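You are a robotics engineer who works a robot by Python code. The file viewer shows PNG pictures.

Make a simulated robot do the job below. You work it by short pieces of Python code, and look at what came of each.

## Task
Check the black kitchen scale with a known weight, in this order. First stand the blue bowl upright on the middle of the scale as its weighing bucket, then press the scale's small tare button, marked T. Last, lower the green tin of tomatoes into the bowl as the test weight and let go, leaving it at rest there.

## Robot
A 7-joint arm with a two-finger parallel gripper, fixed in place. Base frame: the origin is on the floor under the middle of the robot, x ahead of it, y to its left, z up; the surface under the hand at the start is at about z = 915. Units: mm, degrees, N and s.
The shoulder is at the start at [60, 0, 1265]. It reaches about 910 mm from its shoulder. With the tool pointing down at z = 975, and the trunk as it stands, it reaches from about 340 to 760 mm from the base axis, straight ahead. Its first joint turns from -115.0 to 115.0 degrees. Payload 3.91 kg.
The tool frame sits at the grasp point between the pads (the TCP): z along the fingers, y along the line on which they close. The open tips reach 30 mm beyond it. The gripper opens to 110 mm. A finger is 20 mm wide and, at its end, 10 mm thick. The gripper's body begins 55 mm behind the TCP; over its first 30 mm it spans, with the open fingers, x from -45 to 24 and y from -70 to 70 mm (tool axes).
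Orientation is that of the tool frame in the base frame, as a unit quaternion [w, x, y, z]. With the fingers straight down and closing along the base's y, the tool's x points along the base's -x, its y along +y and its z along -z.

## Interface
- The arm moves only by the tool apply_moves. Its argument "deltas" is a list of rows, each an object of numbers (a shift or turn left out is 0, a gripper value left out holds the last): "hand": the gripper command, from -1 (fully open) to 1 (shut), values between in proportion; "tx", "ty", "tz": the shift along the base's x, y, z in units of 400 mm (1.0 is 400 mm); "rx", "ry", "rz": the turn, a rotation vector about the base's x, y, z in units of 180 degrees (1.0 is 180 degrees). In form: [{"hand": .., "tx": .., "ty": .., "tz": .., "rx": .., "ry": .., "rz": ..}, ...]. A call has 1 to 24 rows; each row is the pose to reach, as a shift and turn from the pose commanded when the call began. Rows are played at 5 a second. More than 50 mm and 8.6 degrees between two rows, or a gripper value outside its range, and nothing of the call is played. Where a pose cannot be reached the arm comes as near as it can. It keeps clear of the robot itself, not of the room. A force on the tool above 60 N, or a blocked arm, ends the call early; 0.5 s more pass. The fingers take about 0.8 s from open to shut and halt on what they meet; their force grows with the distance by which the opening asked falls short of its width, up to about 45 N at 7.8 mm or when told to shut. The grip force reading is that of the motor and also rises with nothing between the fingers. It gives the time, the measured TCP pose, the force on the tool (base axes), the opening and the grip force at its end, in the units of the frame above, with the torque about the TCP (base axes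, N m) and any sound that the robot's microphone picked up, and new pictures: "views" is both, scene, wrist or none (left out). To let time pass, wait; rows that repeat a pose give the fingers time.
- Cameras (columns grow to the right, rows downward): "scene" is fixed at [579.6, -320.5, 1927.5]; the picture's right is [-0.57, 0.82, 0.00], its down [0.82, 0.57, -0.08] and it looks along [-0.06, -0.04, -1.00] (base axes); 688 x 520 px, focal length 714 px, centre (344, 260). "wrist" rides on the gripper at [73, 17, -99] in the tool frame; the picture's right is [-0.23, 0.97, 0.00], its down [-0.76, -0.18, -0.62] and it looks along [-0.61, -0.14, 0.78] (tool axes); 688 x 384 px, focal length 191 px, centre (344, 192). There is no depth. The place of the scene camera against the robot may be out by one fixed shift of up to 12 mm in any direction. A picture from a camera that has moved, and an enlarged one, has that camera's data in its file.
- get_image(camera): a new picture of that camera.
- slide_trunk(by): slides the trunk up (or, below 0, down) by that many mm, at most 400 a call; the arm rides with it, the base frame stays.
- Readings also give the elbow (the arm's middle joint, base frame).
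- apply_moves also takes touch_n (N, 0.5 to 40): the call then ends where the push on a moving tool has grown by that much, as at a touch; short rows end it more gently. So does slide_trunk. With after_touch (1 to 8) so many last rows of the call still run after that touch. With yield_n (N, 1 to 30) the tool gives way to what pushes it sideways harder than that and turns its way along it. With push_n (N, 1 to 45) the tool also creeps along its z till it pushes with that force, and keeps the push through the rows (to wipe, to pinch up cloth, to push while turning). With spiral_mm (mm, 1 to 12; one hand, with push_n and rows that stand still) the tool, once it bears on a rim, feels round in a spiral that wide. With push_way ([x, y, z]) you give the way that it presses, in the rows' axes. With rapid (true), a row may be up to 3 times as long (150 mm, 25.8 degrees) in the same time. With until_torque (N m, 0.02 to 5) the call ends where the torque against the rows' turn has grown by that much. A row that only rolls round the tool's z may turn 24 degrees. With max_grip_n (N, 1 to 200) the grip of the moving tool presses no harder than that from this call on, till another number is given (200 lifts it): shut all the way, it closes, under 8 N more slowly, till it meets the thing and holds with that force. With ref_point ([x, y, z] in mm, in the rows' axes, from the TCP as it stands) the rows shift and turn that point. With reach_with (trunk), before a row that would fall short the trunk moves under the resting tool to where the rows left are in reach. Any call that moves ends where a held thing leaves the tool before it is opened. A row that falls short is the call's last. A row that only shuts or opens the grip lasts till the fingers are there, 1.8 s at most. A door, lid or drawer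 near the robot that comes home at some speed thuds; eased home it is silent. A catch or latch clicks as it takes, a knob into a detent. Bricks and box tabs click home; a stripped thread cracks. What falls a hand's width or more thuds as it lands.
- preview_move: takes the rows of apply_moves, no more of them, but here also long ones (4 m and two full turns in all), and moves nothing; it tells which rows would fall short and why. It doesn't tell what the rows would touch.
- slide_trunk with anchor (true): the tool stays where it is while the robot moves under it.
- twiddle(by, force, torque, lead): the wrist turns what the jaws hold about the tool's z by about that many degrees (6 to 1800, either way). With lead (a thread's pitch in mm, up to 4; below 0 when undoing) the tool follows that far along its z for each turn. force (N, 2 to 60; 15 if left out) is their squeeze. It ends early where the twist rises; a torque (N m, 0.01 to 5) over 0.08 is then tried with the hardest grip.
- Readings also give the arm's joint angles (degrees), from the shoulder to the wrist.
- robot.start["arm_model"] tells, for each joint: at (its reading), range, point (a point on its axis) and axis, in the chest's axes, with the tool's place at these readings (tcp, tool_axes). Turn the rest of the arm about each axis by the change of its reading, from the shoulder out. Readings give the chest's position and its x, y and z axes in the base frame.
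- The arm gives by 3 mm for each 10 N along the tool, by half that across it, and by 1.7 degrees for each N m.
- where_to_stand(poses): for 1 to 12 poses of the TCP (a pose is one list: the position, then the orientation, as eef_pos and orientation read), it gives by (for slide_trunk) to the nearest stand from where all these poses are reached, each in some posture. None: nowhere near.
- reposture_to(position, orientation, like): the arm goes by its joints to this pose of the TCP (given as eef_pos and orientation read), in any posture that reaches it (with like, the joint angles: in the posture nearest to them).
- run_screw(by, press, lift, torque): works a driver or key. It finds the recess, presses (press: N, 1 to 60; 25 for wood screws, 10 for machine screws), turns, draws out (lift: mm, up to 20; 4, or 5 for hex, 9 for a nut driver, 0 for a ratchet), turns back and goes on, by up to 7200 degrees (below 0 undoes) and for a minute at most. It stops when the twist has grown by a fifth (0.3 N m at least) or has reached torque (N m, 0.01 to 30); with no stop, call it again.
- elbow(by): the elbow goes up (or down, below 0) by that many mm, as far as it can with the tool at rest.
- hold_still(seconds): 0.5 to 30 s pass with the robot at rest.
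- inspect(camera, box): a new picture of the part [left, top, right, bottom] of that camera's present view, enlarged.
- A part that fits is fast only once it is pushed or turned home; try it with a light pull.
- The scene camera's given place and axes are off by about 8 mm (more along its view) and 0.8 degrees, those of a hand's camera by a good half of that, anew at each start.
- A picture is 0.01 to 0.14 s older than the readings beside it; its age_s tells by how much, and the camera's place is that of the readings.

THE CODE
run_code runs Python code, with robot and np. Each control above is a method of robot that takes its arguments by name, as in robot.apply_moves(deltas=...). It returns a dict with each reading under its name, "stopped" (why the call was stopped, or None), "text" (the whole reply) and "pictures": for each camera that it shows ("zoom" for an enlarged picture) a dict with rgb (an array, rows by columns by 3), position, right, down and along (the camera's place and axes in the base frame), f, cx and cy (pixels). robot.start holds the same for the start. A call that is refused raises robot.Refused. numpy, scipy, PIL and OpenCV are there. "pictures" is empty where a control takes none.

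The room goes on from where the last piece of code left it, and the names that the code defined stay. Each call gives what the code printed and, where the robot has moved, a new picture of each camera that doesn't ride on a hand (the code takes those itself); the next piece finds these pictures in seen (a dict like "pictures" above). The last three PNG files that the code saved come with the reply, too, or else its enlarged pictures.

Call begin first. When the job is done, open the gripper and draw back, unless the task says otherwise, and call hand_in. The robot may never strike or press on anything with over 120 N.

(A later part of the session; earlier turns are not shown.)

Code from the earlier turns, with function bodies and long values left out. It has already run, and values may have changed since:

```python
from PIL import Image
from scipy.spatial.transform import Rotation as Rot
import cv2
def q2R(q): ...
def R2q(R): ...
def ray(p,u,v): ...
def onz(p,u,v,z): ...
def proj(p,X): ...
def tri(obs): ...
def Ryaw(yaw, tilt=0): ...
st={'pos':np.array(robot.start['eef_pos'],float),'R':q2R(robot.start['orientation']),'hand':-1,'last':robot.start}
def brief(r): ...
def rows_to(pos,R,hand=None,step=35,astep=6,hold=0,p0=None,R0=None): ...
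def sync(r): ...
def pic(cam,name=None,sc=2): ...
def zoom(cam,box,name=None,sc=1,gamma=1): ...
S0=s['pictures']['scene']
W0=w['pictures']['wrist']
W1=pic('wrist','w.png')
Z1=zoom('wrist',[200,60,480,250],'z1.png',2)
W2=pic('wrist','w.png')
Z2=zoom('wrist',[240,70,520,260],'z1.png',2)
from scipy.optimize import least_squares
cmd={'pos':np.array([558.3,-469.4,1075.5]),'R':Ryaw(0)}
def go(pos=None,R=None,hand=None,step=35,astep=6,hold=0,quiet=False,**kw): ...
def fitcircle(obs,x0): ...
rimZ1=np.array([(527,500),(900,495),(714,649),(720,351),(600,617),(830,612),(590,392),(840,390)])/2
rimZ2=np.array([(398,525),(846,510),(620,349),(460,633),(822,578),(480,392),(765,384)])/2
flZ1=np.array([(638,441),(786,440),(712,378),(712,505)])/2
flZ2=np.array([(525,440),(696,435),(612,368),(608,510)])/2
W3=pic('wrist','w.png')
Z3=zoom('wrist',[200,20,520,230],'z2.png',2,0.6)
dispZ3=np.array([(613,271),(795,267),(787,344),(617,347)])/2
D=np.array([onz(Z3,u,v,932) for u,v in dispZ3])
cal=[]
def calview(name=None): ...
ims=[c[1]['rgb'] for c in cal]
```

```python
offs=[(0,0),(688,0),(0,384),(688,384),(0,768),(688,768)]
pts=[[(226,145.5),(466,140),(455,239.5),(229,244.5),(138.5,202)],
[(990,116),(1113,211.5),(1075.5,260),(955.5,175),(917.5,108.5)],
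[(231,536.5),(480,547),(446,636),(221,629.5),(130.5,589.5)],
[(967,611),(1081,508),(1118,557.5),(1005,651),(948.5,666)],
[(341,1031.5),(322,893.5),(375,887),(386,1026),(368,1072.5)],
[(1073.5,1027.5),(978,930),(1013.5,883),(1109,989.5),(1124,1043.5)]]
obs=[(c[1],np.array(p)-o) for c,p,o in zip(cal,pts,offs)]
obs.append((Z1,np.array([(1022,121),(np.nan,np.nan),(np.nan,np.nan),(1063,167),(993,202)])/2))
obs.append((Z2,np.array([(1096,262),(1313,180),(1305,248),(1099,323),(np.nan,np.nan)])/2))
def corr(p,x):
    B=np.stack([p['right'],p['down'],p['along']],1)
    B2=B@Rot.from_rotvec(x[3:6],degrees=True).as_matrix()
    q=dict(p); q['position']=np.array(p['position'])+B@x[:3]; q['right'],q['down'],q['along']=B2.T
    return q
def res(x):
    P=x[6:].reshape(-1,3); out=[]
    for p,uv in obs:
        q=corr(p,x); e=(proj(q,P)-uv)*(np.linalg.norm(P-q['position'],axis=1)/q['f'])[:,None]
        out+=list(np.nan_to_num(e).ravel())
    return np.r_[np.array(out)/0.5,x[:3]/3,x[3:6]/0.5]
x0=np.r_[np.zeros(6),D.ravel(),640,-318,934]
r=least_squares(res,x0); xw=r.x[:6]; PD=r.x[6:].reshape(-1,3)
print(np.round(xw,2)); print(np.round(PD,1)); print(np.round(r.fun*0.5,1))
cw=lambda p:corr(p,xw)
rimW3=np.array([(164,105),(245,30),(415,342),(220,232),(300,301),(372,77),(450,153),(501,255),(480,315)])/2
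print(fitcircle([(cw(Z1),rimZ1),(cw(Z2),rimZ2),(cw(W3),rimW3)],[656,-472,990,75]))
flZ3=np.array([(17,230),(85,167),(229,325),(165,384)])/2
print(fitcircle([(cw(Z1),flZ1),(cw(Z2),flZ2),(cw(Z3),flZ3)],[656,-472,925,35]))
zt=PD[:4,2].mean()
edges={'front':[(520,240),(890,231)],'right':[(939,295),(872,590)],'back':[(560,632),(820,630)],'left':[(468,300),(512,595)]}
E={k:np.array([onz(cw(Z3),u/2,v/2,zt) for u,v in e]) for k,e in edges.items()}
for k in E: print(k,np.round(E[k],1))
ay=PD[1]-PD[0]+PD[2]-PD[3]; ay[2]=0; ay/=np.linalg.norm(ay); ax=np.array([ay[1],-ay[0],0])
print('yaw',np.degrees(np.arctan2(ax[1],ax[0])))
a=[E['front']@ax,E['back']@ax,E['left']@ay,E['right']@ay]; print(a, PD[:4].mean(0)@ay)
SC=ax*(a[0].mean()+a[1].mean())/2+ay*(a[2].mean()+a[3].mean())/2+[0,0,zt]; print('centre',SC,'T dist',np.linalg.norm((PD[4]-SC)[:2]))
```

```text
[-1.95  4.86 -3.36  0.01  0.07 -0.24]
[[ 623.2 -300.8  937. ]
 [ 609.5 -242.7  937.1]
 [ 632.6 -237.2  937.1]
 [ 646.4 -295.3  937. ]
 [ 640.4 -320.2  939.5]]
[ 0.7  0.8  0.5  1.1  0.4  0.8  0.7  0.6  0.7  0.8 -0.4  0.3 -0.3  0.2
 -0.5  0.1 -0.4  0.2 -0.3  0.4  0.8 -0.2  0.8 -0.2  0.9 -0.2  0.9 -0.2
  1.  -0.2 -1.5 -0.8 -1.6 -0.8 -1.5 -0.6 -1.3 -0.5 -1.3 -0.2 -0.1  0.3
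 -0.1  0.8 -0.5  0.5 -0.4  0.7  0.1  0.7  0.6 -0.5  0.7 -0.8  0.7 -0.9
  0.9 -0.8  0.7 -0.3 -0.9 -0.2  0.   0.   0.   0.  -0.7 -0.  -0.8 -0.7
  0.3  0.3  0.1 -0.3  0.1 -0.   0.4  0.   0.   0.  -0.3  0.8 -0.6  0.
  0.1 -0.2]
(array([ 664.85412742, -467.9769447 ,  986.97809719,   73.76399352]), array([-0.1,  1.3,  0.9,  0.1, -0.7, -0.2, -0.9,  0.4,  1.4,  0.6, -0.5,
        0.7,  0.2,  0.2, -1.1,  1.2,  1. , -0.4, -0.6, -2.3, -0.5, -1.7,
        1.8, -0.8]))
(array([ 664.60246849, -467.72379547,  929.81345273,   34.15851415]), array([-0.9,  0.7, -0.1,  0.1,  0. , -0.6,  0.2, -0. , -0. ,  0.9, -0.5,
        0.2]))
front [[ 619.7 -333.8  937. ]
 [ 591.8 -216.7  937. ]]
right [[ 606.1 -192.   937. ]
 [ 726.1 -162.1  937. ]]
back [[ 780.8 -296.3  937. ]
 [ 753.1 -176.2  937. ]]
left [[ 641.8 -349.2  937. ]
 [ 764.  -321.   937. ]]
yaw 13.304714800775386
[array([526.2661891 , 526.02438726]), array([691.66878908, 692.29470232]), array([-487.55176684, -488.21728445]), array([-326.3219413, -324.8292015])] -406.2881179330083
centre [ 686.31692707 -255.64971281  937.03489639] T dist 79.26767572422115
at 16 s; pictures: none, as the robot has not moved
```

```python
P,R=[610,-330,1030],Ryaw(-60,35)
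print(robot.preview_move(deltas=rows_to(P,R,p0=cmd['pos'],R0=cmd['R']))['text'])
go([610,-320,1100],Ryaw(-60,15),quiet=True)
go(P,R,hold=1)
W4=pic('wrist','w.png')
c=proj(cw(W4),[665,-468,955])[0]; print(c)
Z4=zoom('wrist',[c[0]-90,max(0,c[1]-50),c[0]+90,max(0,c[1]-50)+100],'z1.png',2,0.7)
tips=st['pos']+st['R'].apply(np.array([[10,55,30],[-10,55,30],[10,-55,30],[-10,-55,30]]))
print(proj(W4,tips)*2,proj(cw(W4),tips)*2)
```

```text
every row is in reach
{'stopped': None, 'clock': 19.9, 'eef_pos': [609.0, -329.3, 1031.6], 'orientation': [0.261, 0.475, 0.826, -0.154], 'wrist_force': [-0.3, 0.1, 0.7], 'ft_torque': [-0.01, 0.01, -0.03], 'finger_gap': 109.9, 'grasp_force': 0.0, 'joint angles': [6.9, 60.8, -28.3, 91.6, 6.6, 4.2, 37.7]}
[342.98066214 166.83856449]
[[831.6445297  270.610237  ]
 [831.71885222 320.02057322]
 [542.57338548 332.86441858]
 [564.3327369  372.75695617]] [[833.52088391 260.54537514]
 [833.23382293 309.68874119]
 [550.37956074 321.26842269]
 [570.94859336 361.26254765]]
at 20 s; pictures: scene, w.png, z1.png
```

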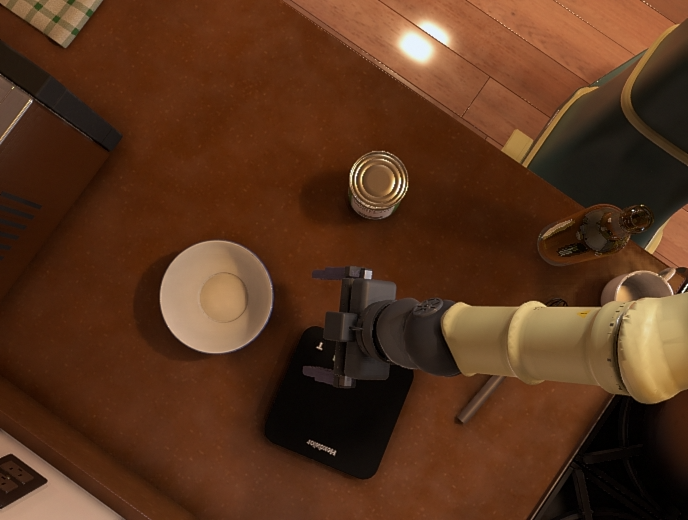

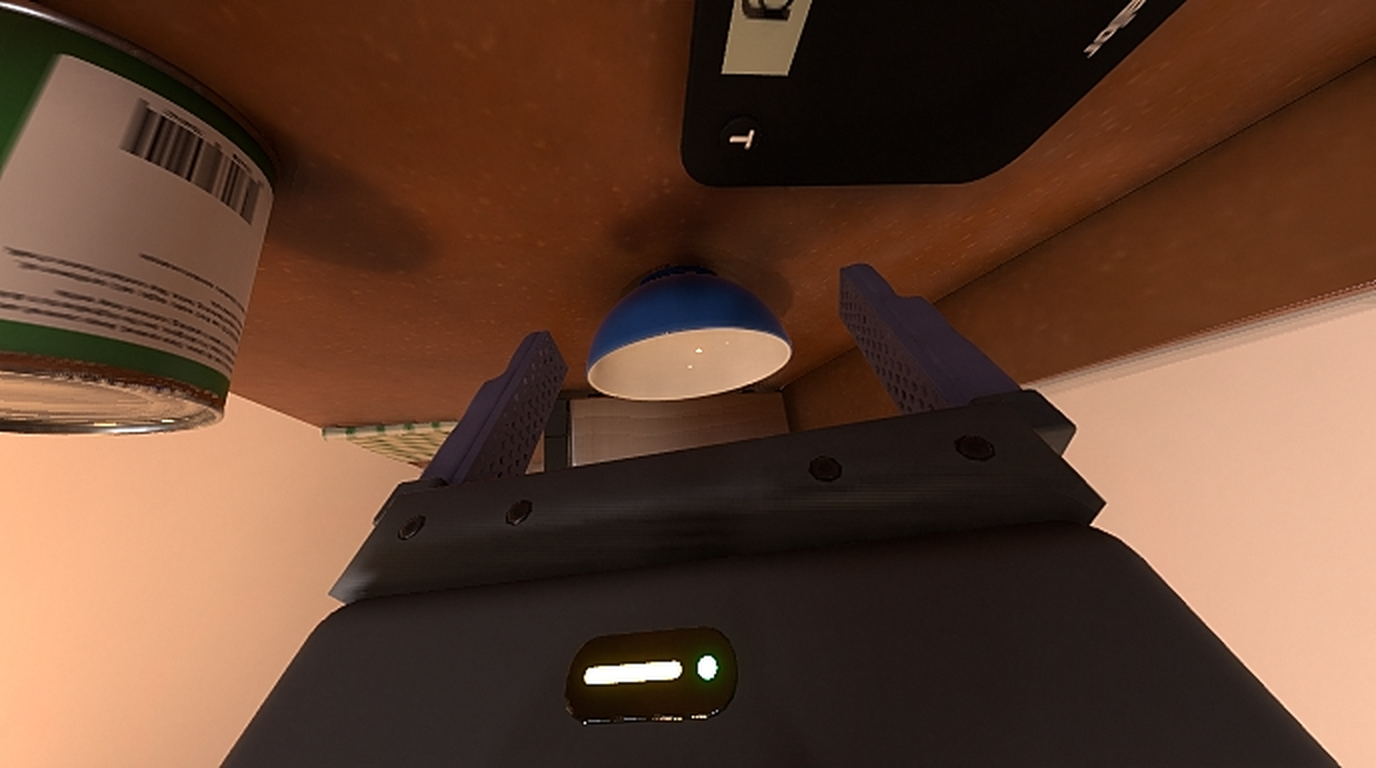

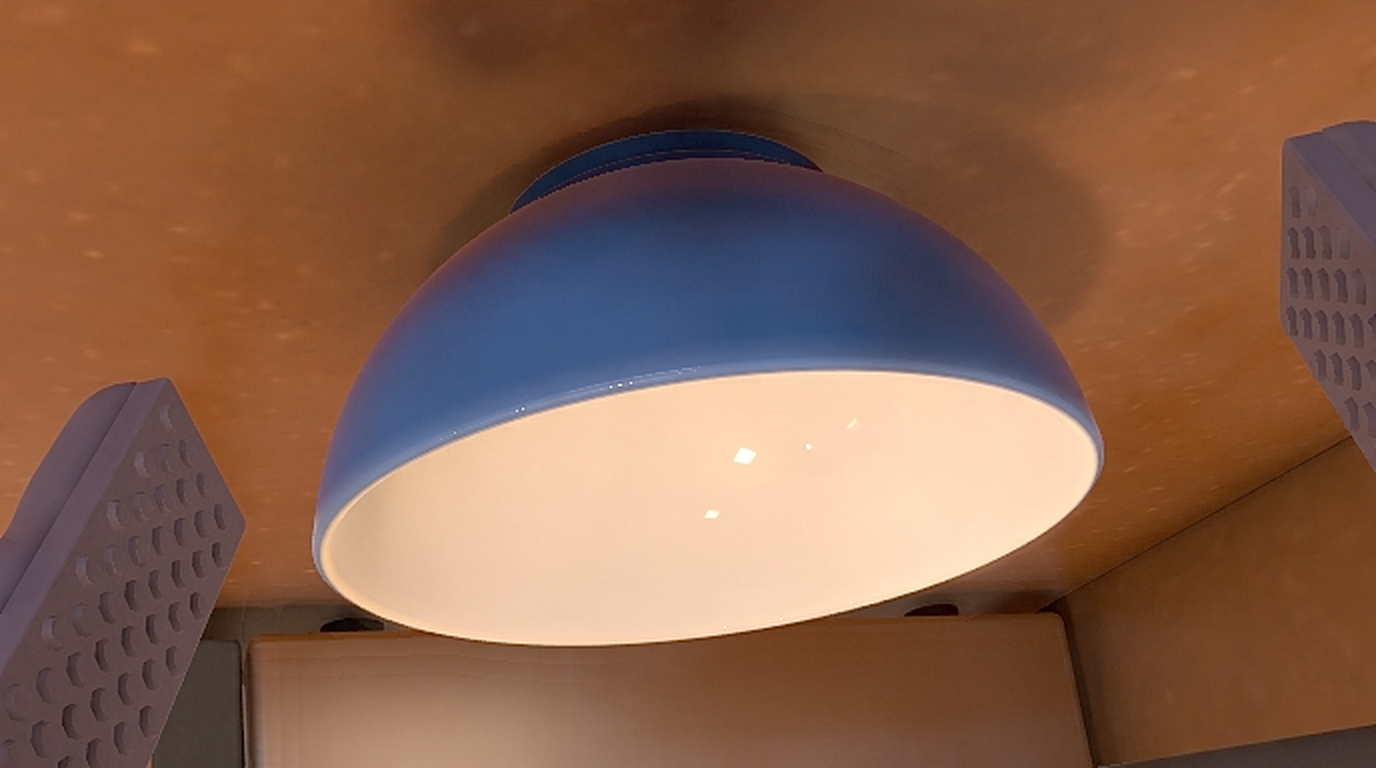

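```python
Z4b=zoom('wrist',[320,0,460,100],'z2.png',1,0.7)
obs.append((W4,np.array([(722,73.5),(np.nan,np.nan),(np.nan,np.nan),(788,75),(742,139)])/2))
rimZ4=np.array([(318,552),(1101,455),(590,645),(820,369),(540,408),(900,598),(400,628),(1020,392),(390,469)])/2
rimobs=[(Z1,rimZ1),(Z2,rimZ2),(W3,rimW3),(Z4,rimZ4)]
def res2(x):
    out=list(res(x[:21]))
    for p,pts in rimobs:
        q=corr(p,x)
        for u,v in pts:
            P=onz(q,u,v,x[23]); o,d=ray(q,u,v); d=d/np.linalg.norm(d)
            n=np.r_[P[:2]-x[21:23],0]; rr=np.linalg.norm(n); n/=rr
            t=np.array([-n[1],n[0],0]); m=np.cross(t,d); m/=np.linalg.norm(m)
            out.append((rr-x[24])*abs(m@n)/1.0)
    return np.array(out)
r=least_squares(res2,np.r_[xw,PD.ravel(),665,-468,987,74]); xw=r.x[:6]; PD=r.x[6:21].reshape(-1,3); BW=r.x[21:]
print(np.round(xw,2)); print(np.round(PD,1),BW); print(np.round(r.fun,1))
sil=np.array([(315,525),(325,462),(350,395),(400,315),(450,259),(510,213),(600,175),(700,158),(820,171),(900,205),(960,245),(1020,301),(1070,368),(1098,425)])/2
q=cw(Z4)
for z in np.arange(BW[2],915,-5):
    print(round(z,1),round(min(np.linalg.norm(onz(q,u,v,z)[:2]-BW[:2]) for u,v in sil),1))
foot=np.array([(520,195),(560,163),(620,140),(690,129),(760,138),(810,160)])/2
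for z in (910,915,920): print(z,[round(np.linalg.norm(onz(q,u,v,z)[:2]-BW[:2]),1) for u,v in foot])
print(proj(cw(W4),tips)*2)
```

```text
[-2.2   4.36 -1.93  0.1   0.14 -0.21]
[[ 623.3 -300.7  935.5]
 [ 609.6 -242.8  936. ]
 [ 632.7 -237.3  936. ]
 [ 646.5 -295.1  935.5]
 [ 640.5 -320.1  938.2]] [ 664.73319751 -467.79652906  985.77271805   73.69921449]
[ 1.5  1.9  0.8  2.4  0.7  1.8  1.6  1.4  1.5  1.8 -0.9  0.9 -0.8  0.6
 -1.   0.3 -0.8  0.6 -0.6  1.1  1.6 -1.6  1.8 -1.2  2.  -1.2  1.8 -1.5
  2.  -1.3 -2.8 -1.6 -3.1 -1.3 -3.1 -0.9 -2.3 -1.  -2.4 -0.2 -0.2  0.4
 -0.2  1.5 -1.   0.9 -0.6  0.9  0.2  1.2  1.  -1.4  1.3 -1.6  1.2 -1.8
  1.6 -2.2  1.1 -0.9 -1.7 -0.2  0.   0.   0.   0.  -1.4  0.1 -1.4 -1.3
  0.7  0.8  0.4 -0.3  0.4  0.3  0.9  0.2  0.   0.   0.3  0.8  0.   0.
  0.   0.  -0.6  0.8 -0.2  0.7 -0.7  1.5 -0.6  0.2  0.3 -0.4 -0.2  1.2
  0.3  0.1 -0.8 -0.3 -0.9  0.4  1.5  0.3 -0.5  0.4 -0.   0.2 -1.2  0.6
  0.7 -0.4 -0.7 -1.8 -0.5 -1.5  1.8 -0.7  0.2  0.1 -0.   0.   0.3 -0.1
  1.  -0.1  0.1]
985.8 75.6
980.8 74.2
975.8 73.9
970.8 71.9
965.8 71.5
960.8 67.9
955.8 65.8
950.8 62.5
945.8 59.1
940.8 55.1
935.8 50.9
930.8 45.1
925.8 37.6
920.8 30.1
915.8 22.7
910 [np.float64(30.8), np.float64(26.7), np.float64(23.7), np.float64(23.7), np.float64(25.7), np.float64(30.4)]
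915 [np.float64(33.0), np.float64(31.8), np.float64(30.7), np.float64(30.9), np.float64(30.8), np.float64(32.2)]
920 [np.float64(36.7), np.float64(37.7), np.float64(37.9), np.float64(38.1), np.float64(36.8), np.float64(35.8)]
[[835.11068991 261.35247837]
 [834.69709182 310.90027327]
 [549.20700968 322.66100051]
 [570.01778373 362.94926555]]
at 20 s; pictures: z2.png
```

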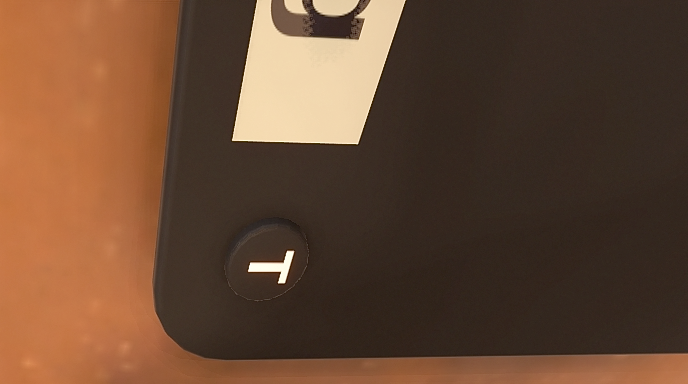

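```python
phi=np.radians(140); e=np.array([np.cos(phi),np.sin(phi),0]); up=np.array([0,0,1.]); t=np.radians(15)
zt_=-np.sin(t)*e-np.cos(t)*up; yt_=np.cos(t)*e-np.sin(t)*up
Rb=Rot.from_matrix(np.stack([np.cross(yt_,zt_),yt_,zt_],1))
G=np.array([BW[0],BW[1],988])+73.4*e
print(G, Rb.as_matrix())
go([610,-340,1110],Ryaw(-50,15),quiet=True)
pre=G-zt_*60
print(robot.preview_move(deltas=rows_to(pre+[0,0,30],Rb,p0=cmd['pos'],R0=cmd['R']))['text'])
go(pre+[0,0,30],Rb,hand=0.3,quiet=True)
go(G-zt_*42,Rb,hand=0.3,hold=2,step=20)
W5=pic('wrist','w.png'); Z5=zoom('wrist',[240,70,480,230],'z1.png',2)
```

```text
[ 608.50553539 -420.61591851  988.        ] [[-6.42787610e-01 -7.39942112e-01  1.98266891e-01]
 [-7.66044443e-01  6.20885153e-01 -1.66365675e-01]
 [-1.38777878e-17 -2.58819045e-01 -9.65925826e-01]]
every row is in reach
{'stopped': None, 'clock': 26.3, 'eef_pos': [599.7, -413.2, 1029.0], 'orientation': [0.059, -0.418, 0.898, -0.121], 'wrist_force': [0.5, 0.3, 0.6], 'ft_torque': [-0.02, 0.03, 0.0], 'finger_gap': 38.3, 'grasp_force': 0.0, 'joint angles': [45.8, 64.9, 17.2, 67.3, -26.6, 35.8, -70.4]}
at 26 s; pictures: scene, w.png, z1.png
```

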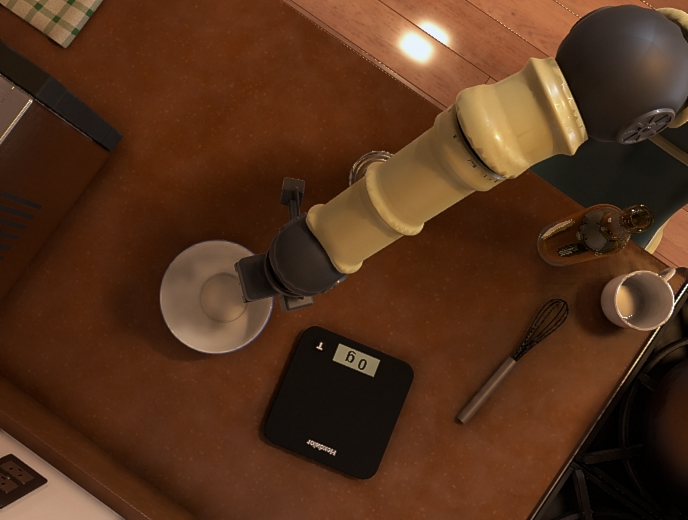

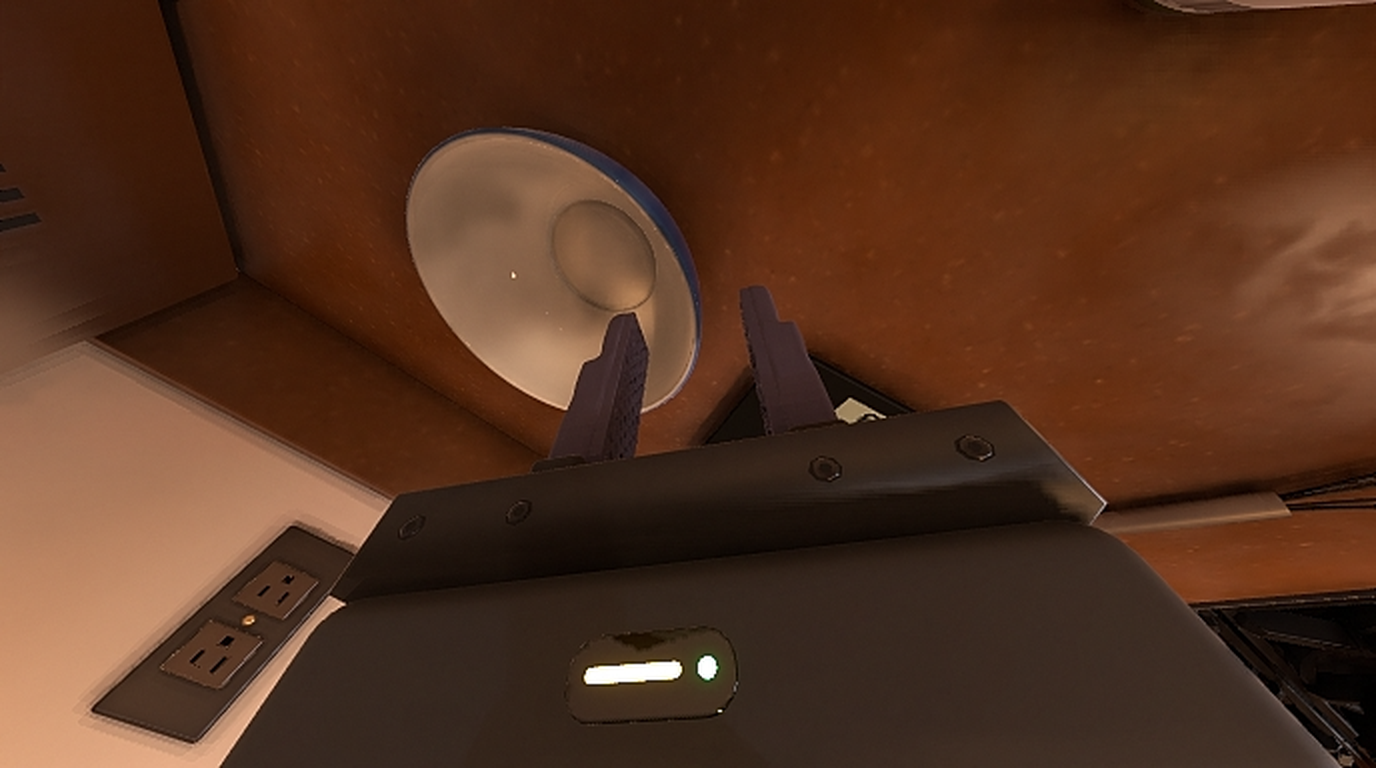

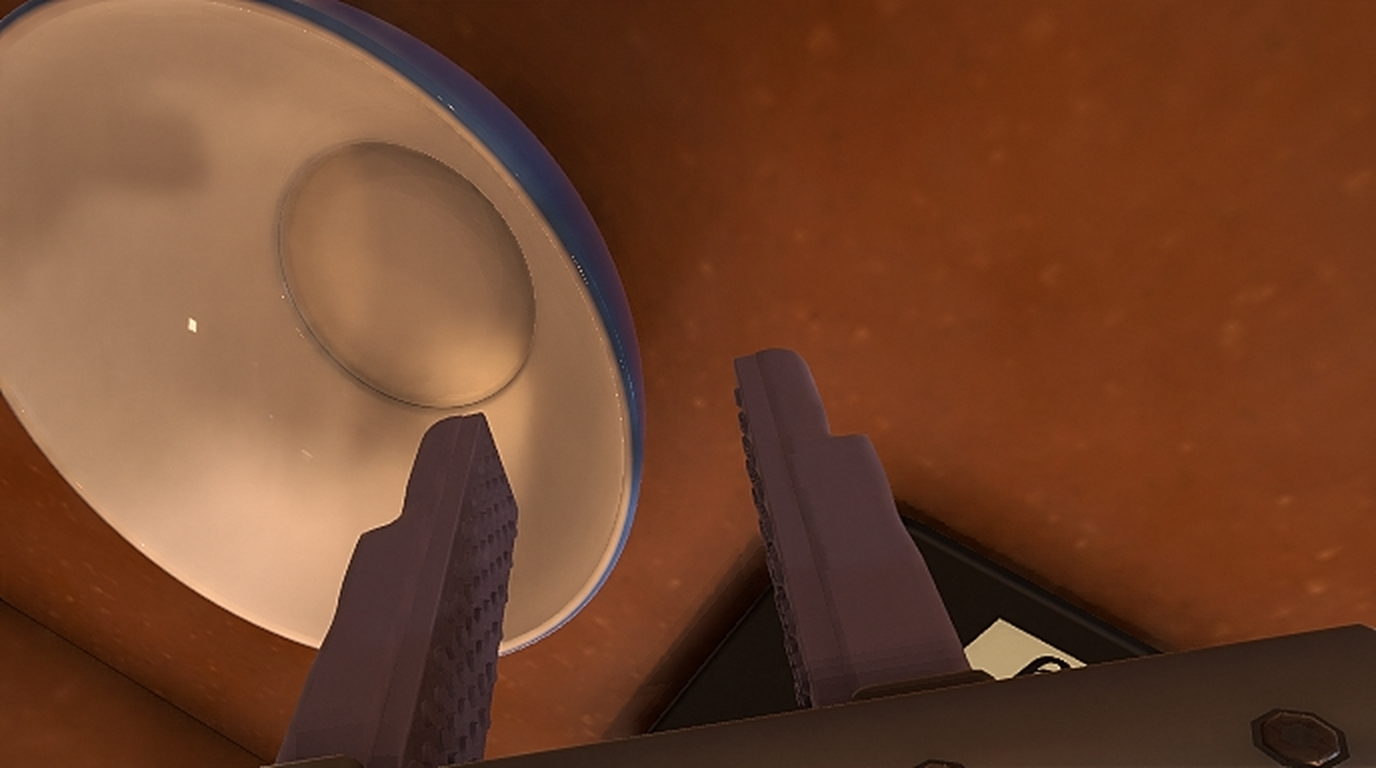

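```python
def overlay(p,sets,name,sc=2,gamma=0.8):
    im=(255*(p['rgb']/255.)**gamma).astype(np.uint8); im=cv2.resize(im,None,fx=sc,fy=sc,interpolation=cv2.INTER_CUBIC)
    for P,col in sets:
        for u,v in proj(p,P)*sc:
            if abs(u)<1e4 and abs(v)<1e4: cv2.circle(im,(int(u),int(v)),2,col,-1)
    Image.fromarray(im).save(name)
def circ(c,r,n=60): 
    a=np.linspace(0,2*np.pi,n,endpoint=False); return np.array(c)+r*np.stack([np.cos(a),np.sin(a),0*a],1)
go(G,Rb,step=10,hold=2,touch_n=4)
Z6=zoom('wrist',[180,60,460,230]); overlay(cw(Z6),[(circ(BW[:3],BW[3]),(0,255,0))],'z1.png')
f0=robot.hold_still(seconds=1); brief(f0)
```

```text
{'stopped': None, 'clock': 28.5, 'eef_pos': [608.3, -420.9, 988.4], 'orientation': [0.058, -0.418, 0.898, -0.121], 'wrist_force': [-0.7, 0.5, 0.4], 'ft_torque': [-0.01, -0.01, 0.0], 'finger_gap': 38.3, 'grasp_force': 0.1, 'joint angles': [45.0, 70.9, 16.8, 61.5, -26.9, 35.4, -71.1]}
{'stopped': None, 'clock': 29.5, 'eef_pos': [608.2, -420.9, 988.4], 'orientation': [0.059, -0.418, 0.898, -0.121], 'wrist_force': [0.0, 0.6, 0.4], 'ft_torque': [0.01, 0.01, 0.02], 'finger_gap': 38.3, 'grasp_force': 0.1, 'joint angles': [45.0, 70.9, 16.8, 61.5, -26.9, 35.3, -71.1]}
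at 30 s; pictures: scene, z1.png
```

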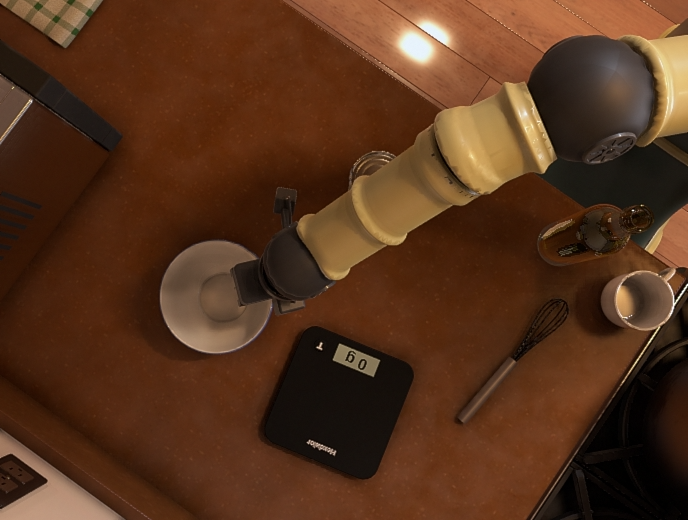

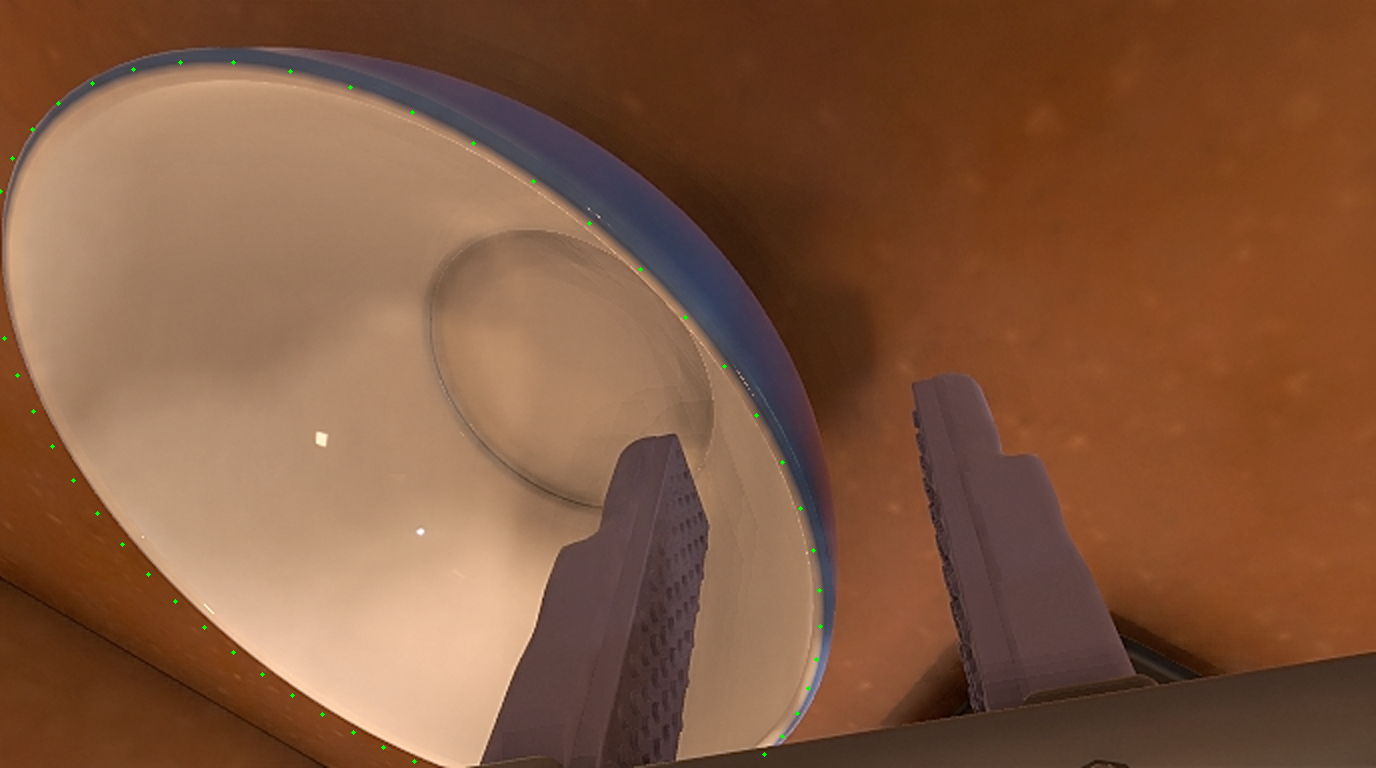

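```python
r=robot.apply_moves(deltas=[{'hand':h} for h in [0.45,0.6,0.7,0.78,0.85,0.9,0.95,1,1,1,1]]); sync(r); brief(r)
Z7=zoom('wrist',[180,60,460,230]); overlay(cw(Z7),[(circ(BW[:3],BW[3]),(0,255,0))],'z1.png')
go(G+[0,0,20],step=5,hold=3)
Z8=zoom('wrist',[180,60,460,230]); overlay(cw(Z8),[(circ(BW[:3]+[0,0,20],BW[3]),(0,255,0))],'z2.png')
```

```text
{'stopped': None, 'clock': 32.2, 'eef_pos': [608.5, -421.1, 988.6], 'orientation': [0.059, -0.417, 0.899, -0.121], 'wrist_force': [-1.2, -0.9, 0.8], 'ft_torque': [0.04, 0.0, -0.05], 'finger_gap': 11.1, 'grasp_force': 33.8, 'joint angles': [45.0, 71.0, 16.8, 61.2, -26.8, 35.6, -71.1]}
{'stopped': None, 'clock': 33.7, 'eef_pos': [607.6, -420.2, 1008.5], 'orientation': [0.056, -0.419, 0.899, -0.117], 'wrist_force': [-0.1, -0.4, -2.6], 'ft_torque': [0.17, 0.22, 0.0], 'finger_gap': 11.1, 'grasp_force': 34.5, 'joint angles': [45.3, 69.0, 17.4, 61.8, -26.4, 37.5, -71.6]}
at 34 s; pictures: scene, z1.png, z2.png
```

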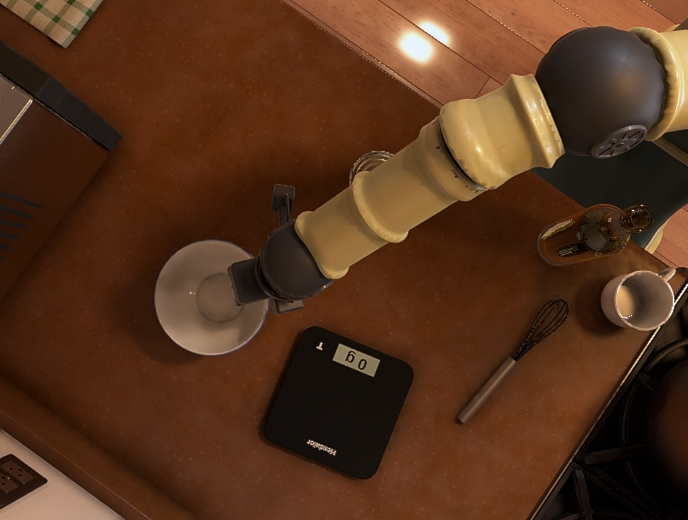

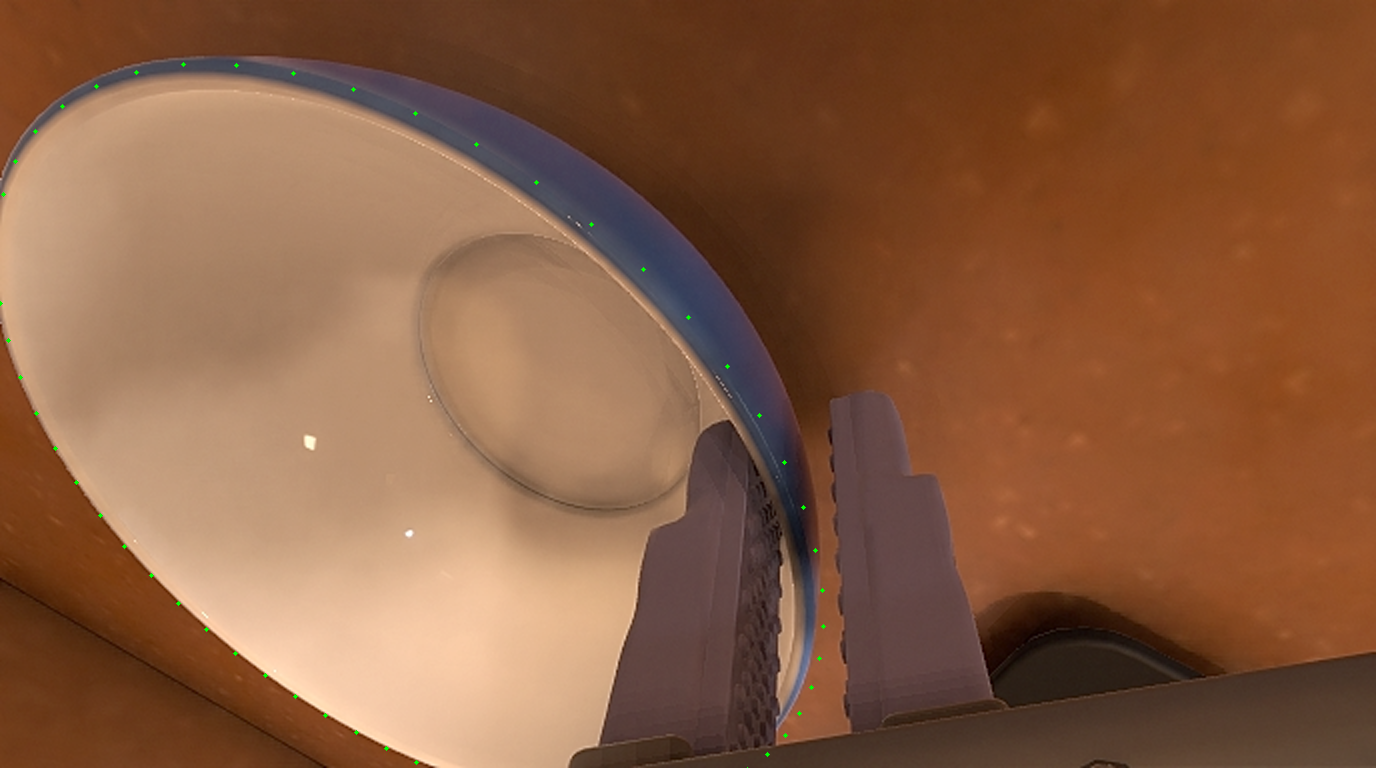

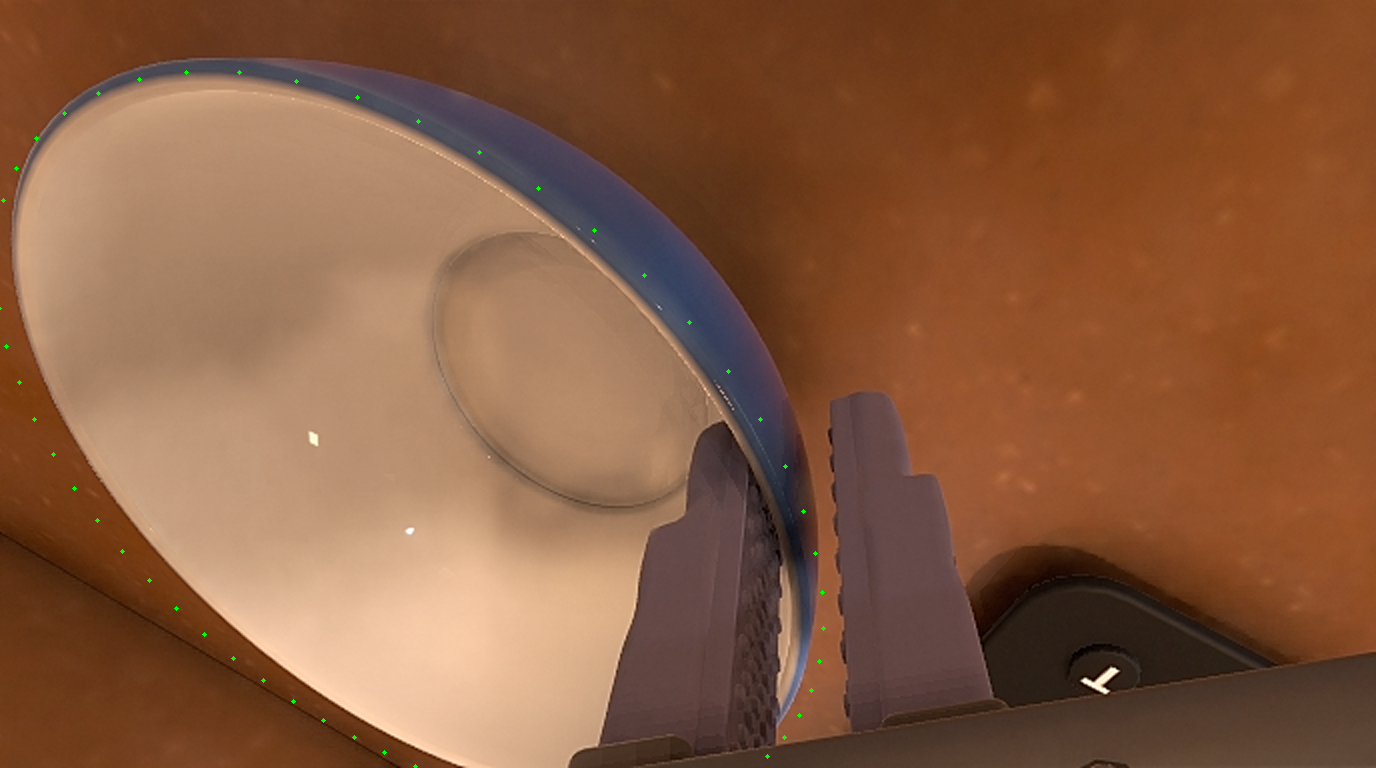

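```python
from scipy.ndimage import map_coordinates, gaussian_filter
def circ3(x,r,n=90,dz=0):
    Rr=Rot.from_rotvec([x[3],x[4],0],degrees=True)
    return np.array(x[:3])+Rr.apply(circ([0,0,dz],r,n))
def rim_edges(p,x,r,w=14):
    im=gaussian_filter(p['rgb'][:,:,1].astype(float),0.8)
    P=circ3(x,r); uv=proj(p,P); tg=np.roll(uv,-1,0)-np.roll(uv,1,0); tg/=np.linalg.norm(tg,axis=1)[:,None]; nn=np.stack([tg[:,1],-tg[:,0]],1)
    c=uv.mean(0); nn*=np.sign(((uv-c)*nn).sum(1))[:,None]
    s=np.arange(-w,w+.1,0.25); out=[]
    H,Wd=im.shape
    for a,n in zip(uv,nn):
        L=a+s[:,None]*n
        if L[:,0].min()<0 or L[:,0].max()>Wd-1 or L[:,1].min()<0 or L[:,1].max()>H-1: continue
        g=np.gradient(map_coordinates(im,[L[:,1]-.5,L[:,0]-.5],order=1)); i=g.argmin()
        if g[i]<-1.5: out.append(L[i])
    return np.array(out)
def fit3(p,pts,x0,r,free=(0,1,2,3,4)):
    x0=np.array(x0,float); free=list(free)
    def f(y):
        x=x0.copy(); x[free]=y
        n=Rot.from_rotvec([x[3],x[4],0],degrees=True).apply([0,0,1]); out=[]
        for u,v in pts:
            o,d=ray(p,u,v); P=o+d*((x[:3]-o)@n)/(d@n); out.append(np.linalg.norm(P-x[:3])-r)
        return out
    s=least_squares(f,x0[free],loss='cauchy',f_scale=0.3); x=x0.copy(); x[free]=s.x; return x,np.median(abs(s.fun))
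for Z,dz in ((Z6,0),(Z7,0),(Z8,20)):
    q=cw(Z); x=np.r_[BW[:2],BW[2]+dz,0,0]
    for w_ in (14,6):
        pts=rim_edges(q,x,73.5,w_); x,e_=fit3(q,pts,x,73.5)
    print(np.round(x,1),e_,len(pts))
xb=x
overlay(q,[(circ3(x,73.5),(0,255,0))],'z1.png')
```

```text
[ 6.644e+02 -4.672e+02  9.850e+02  4.000e-01  7.000e-01] 0.13118871659352038 66
[ 6.675e+02 -4.697e+02  9.848e+02  5.000e-01  6.000e-01] 0.08640374317783994 60
[ 667.2 -469.9 1002.8    1.9    2.5] 0.13432948989710525 66
at 34 s; pictures: z1.png
```

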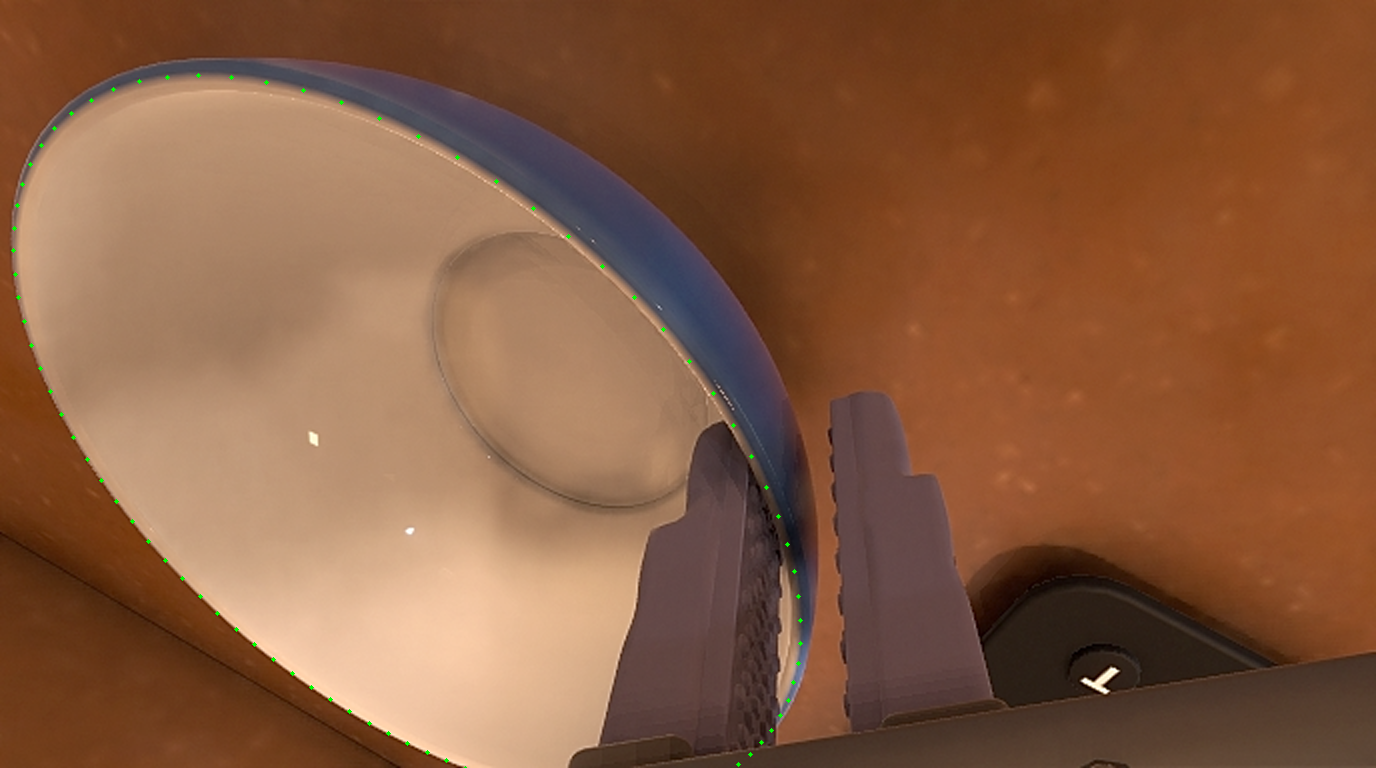

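```python
np.set_printoptions(suppress=True)
Rl=Rot.from_rotvec([-1.4,-1.9,0],degrees=True)*Rb
go([608,-420,1060],Rl,step=12,quiet=True)
tgt=np.array([SC[0]-59.7,SC[1]+49.8,1060])
go(tgt,step=15,hold=2)
go([tgt[0],tgt[1],1025],step=10,hold=3)
Z9=zoom('wrist',[180,60,460,230]); q=cw(Z9); x=np.r_[st['pos']+[59.7,-49.8,-3.3],0,0]
for w_ in (14,6):
    pts=rim_edges(q,x,73.5,w_); x,e_=fit3(q,pts,x,73.5)
print(np.round(x,1),e_,len(pts),SC)
W9=pic('wrist')
hw,hd=81.1,82.9
def rect(): 
    s_=np.linspace(-1,1,15); return np.array([SC+ax*hd*a+ay*hw*b for a in s_ for b in s_ if abs(a)==1 or abs(b)==1])
overlay(cw(W9),[(circ3(x,73.5),(0,255,0)),(rect(),(255,255,0)),(PD,(255,0,0))],'w.png')
```

```text
{'stopped': None, 'clock': 38.9, 'eef_pos': [626.7, -206.8, 1060.7], 'orientation': [0.069, -0.417, 0.896, -0.136], 'wrist_force': [0.4, 0.0, -3.5], 'ft_torque': [0.2, 0.2, -0.02], 'finger_gap': 11.1, 'grasp_force': 34.5, 'joint angles': [22.2, 50.7, 6.8, 91.7, -28.8, 23.7, -43.6]}
{'stopped': None, 'clock': 40.5, 'eef_pos': [626.9, -206.6, 1025.3], 'orientation': [0.069, -0.418, 0.896, -0.136], 'wrist_force': [-0.1, 0.7, -3.6], 'ft_torque': [0.15, 0.24, -0.03], 'finger_gap': 11.1, 'grasp_force': 34.7, 'joint angles': [21.0, 54.4, 4.7, 91.4, -29.6, 20.0, -42.1]}
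[ 686.3 -255.4 1023.4    0.4    0.1] 0.13803026940678365 69 [ 686.31692707 -255.64971281  937.03489639]
at 40 s; pictures: scene, w.png
```

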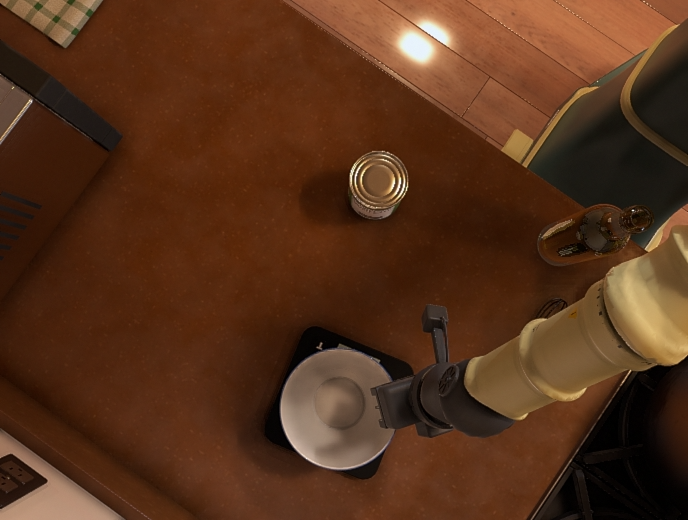

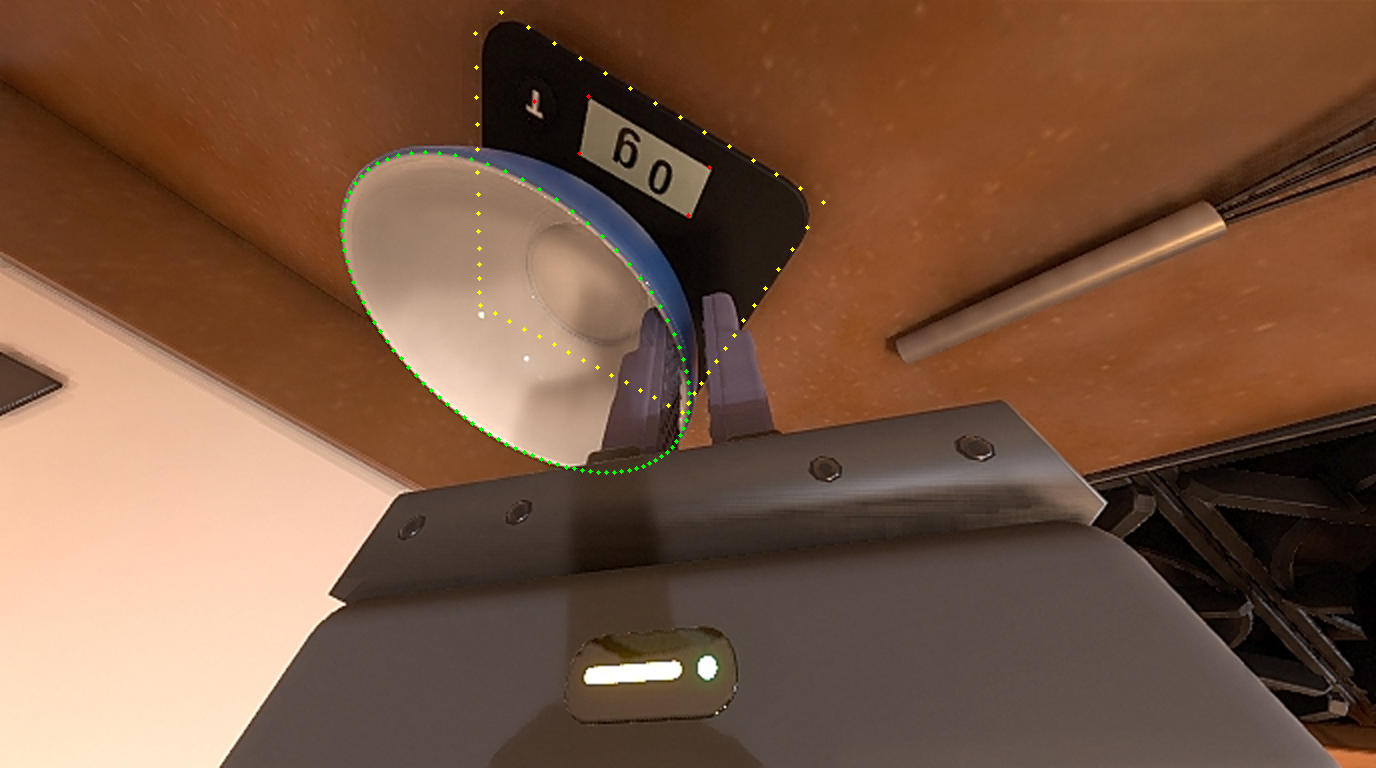

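```python
go([tgt[0],tgt[1],1015],step=3,hold=1,touch_n=2.5)
r=go([tgt[0],tgt[1],1000],step=0.8,touch_n=2.5)
brief(robot.hold_still(seconds=1))
W9=pic('wrist','w.png')
```

```text
{'stopped': None, 'clock': 42.4, 'eef_pos': [625.9, -205.4, 1017.0], 'orientation': [0.068, -0.416, 0.896, -0.137], 'wrist_force': [0.4, -1.1, -3.6], 'ft_torque': [0.15, 0.23, -0.02], 'finger_gap': 11.1, 'grasp_force': 34.4, 'joint angles': [20.5, 55.4, 4.2, 91.3, -29.8, 19.1, -41.6]}
{'stopped': "stopped in row 16: the force on the tool changed by as much as was asked; the commanded pose now lies on the row's line, as far along as the tool got", 'clock': 46.0, 'eef_pos': [625.7, -205.1, 1006.5], 'orientation': [0.069, -0.418, 0.895, -0.138], 'wrist_force': [-0.5, 0.3, -1.5], 'ft_torque': [0.06, 0.08, 0.0], 'finger_gap': 11.1, 'grasp_force': 34.4, 'joint angles': [20.0, 56.6, 3.3, 91.2, -30.0, 17.7, -41.0]}
TEXT: clock: 46.0
eef_pos: [625.7, -205.1, 1006.5]
orientation: [0.069, -0.418, 0.895, -0.138]
wrist_force: [-0.5, 0.3, -1.5]
ft_torque: [0.06, 0.08, 0.0]
finger_gap: 11.1
grasp_force: 34.4
joint angles: [20.0, 56.6, 3.3, 91.2, -30.0, 17.7, -41.0]
elbow: [386.0, -116.2, 1443.4]
joints allow a turn about the tool's z of: [290.0, -160.0]
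trunk travel left (down, up): [-847.0, 143.0]
chest position: [-0.2, -0.0, 1261.8]
chest axes: [[1.0, 0.0001, -0.0004], [-0.0001, 1.0, 0.0], [0.0004, 0.0, 1.0]]
stopped in row 16: the force on the tool changed by as much as was asked; the commanded pose now lies on the row's line, as far along as the tool got
{'stopped': None, 'clock': 47.0, 'eef_pos': [625.6, -205.1, 1006.5], 'orientation': [0.069, -0.418, 0.895, -0.138], 'wrist_force': [0.6, 0.3, -1.0], 'ft_torque': [0.07, 0.17, 0.02], 'finger_gap': 11.1, 'grasp_force': 34.8, 'joint angles': [20.0, 56.5, 3.3, 91.2, -30.0, 17.7, -41.0]}
at 47 s; pictures: scene, w.png
```

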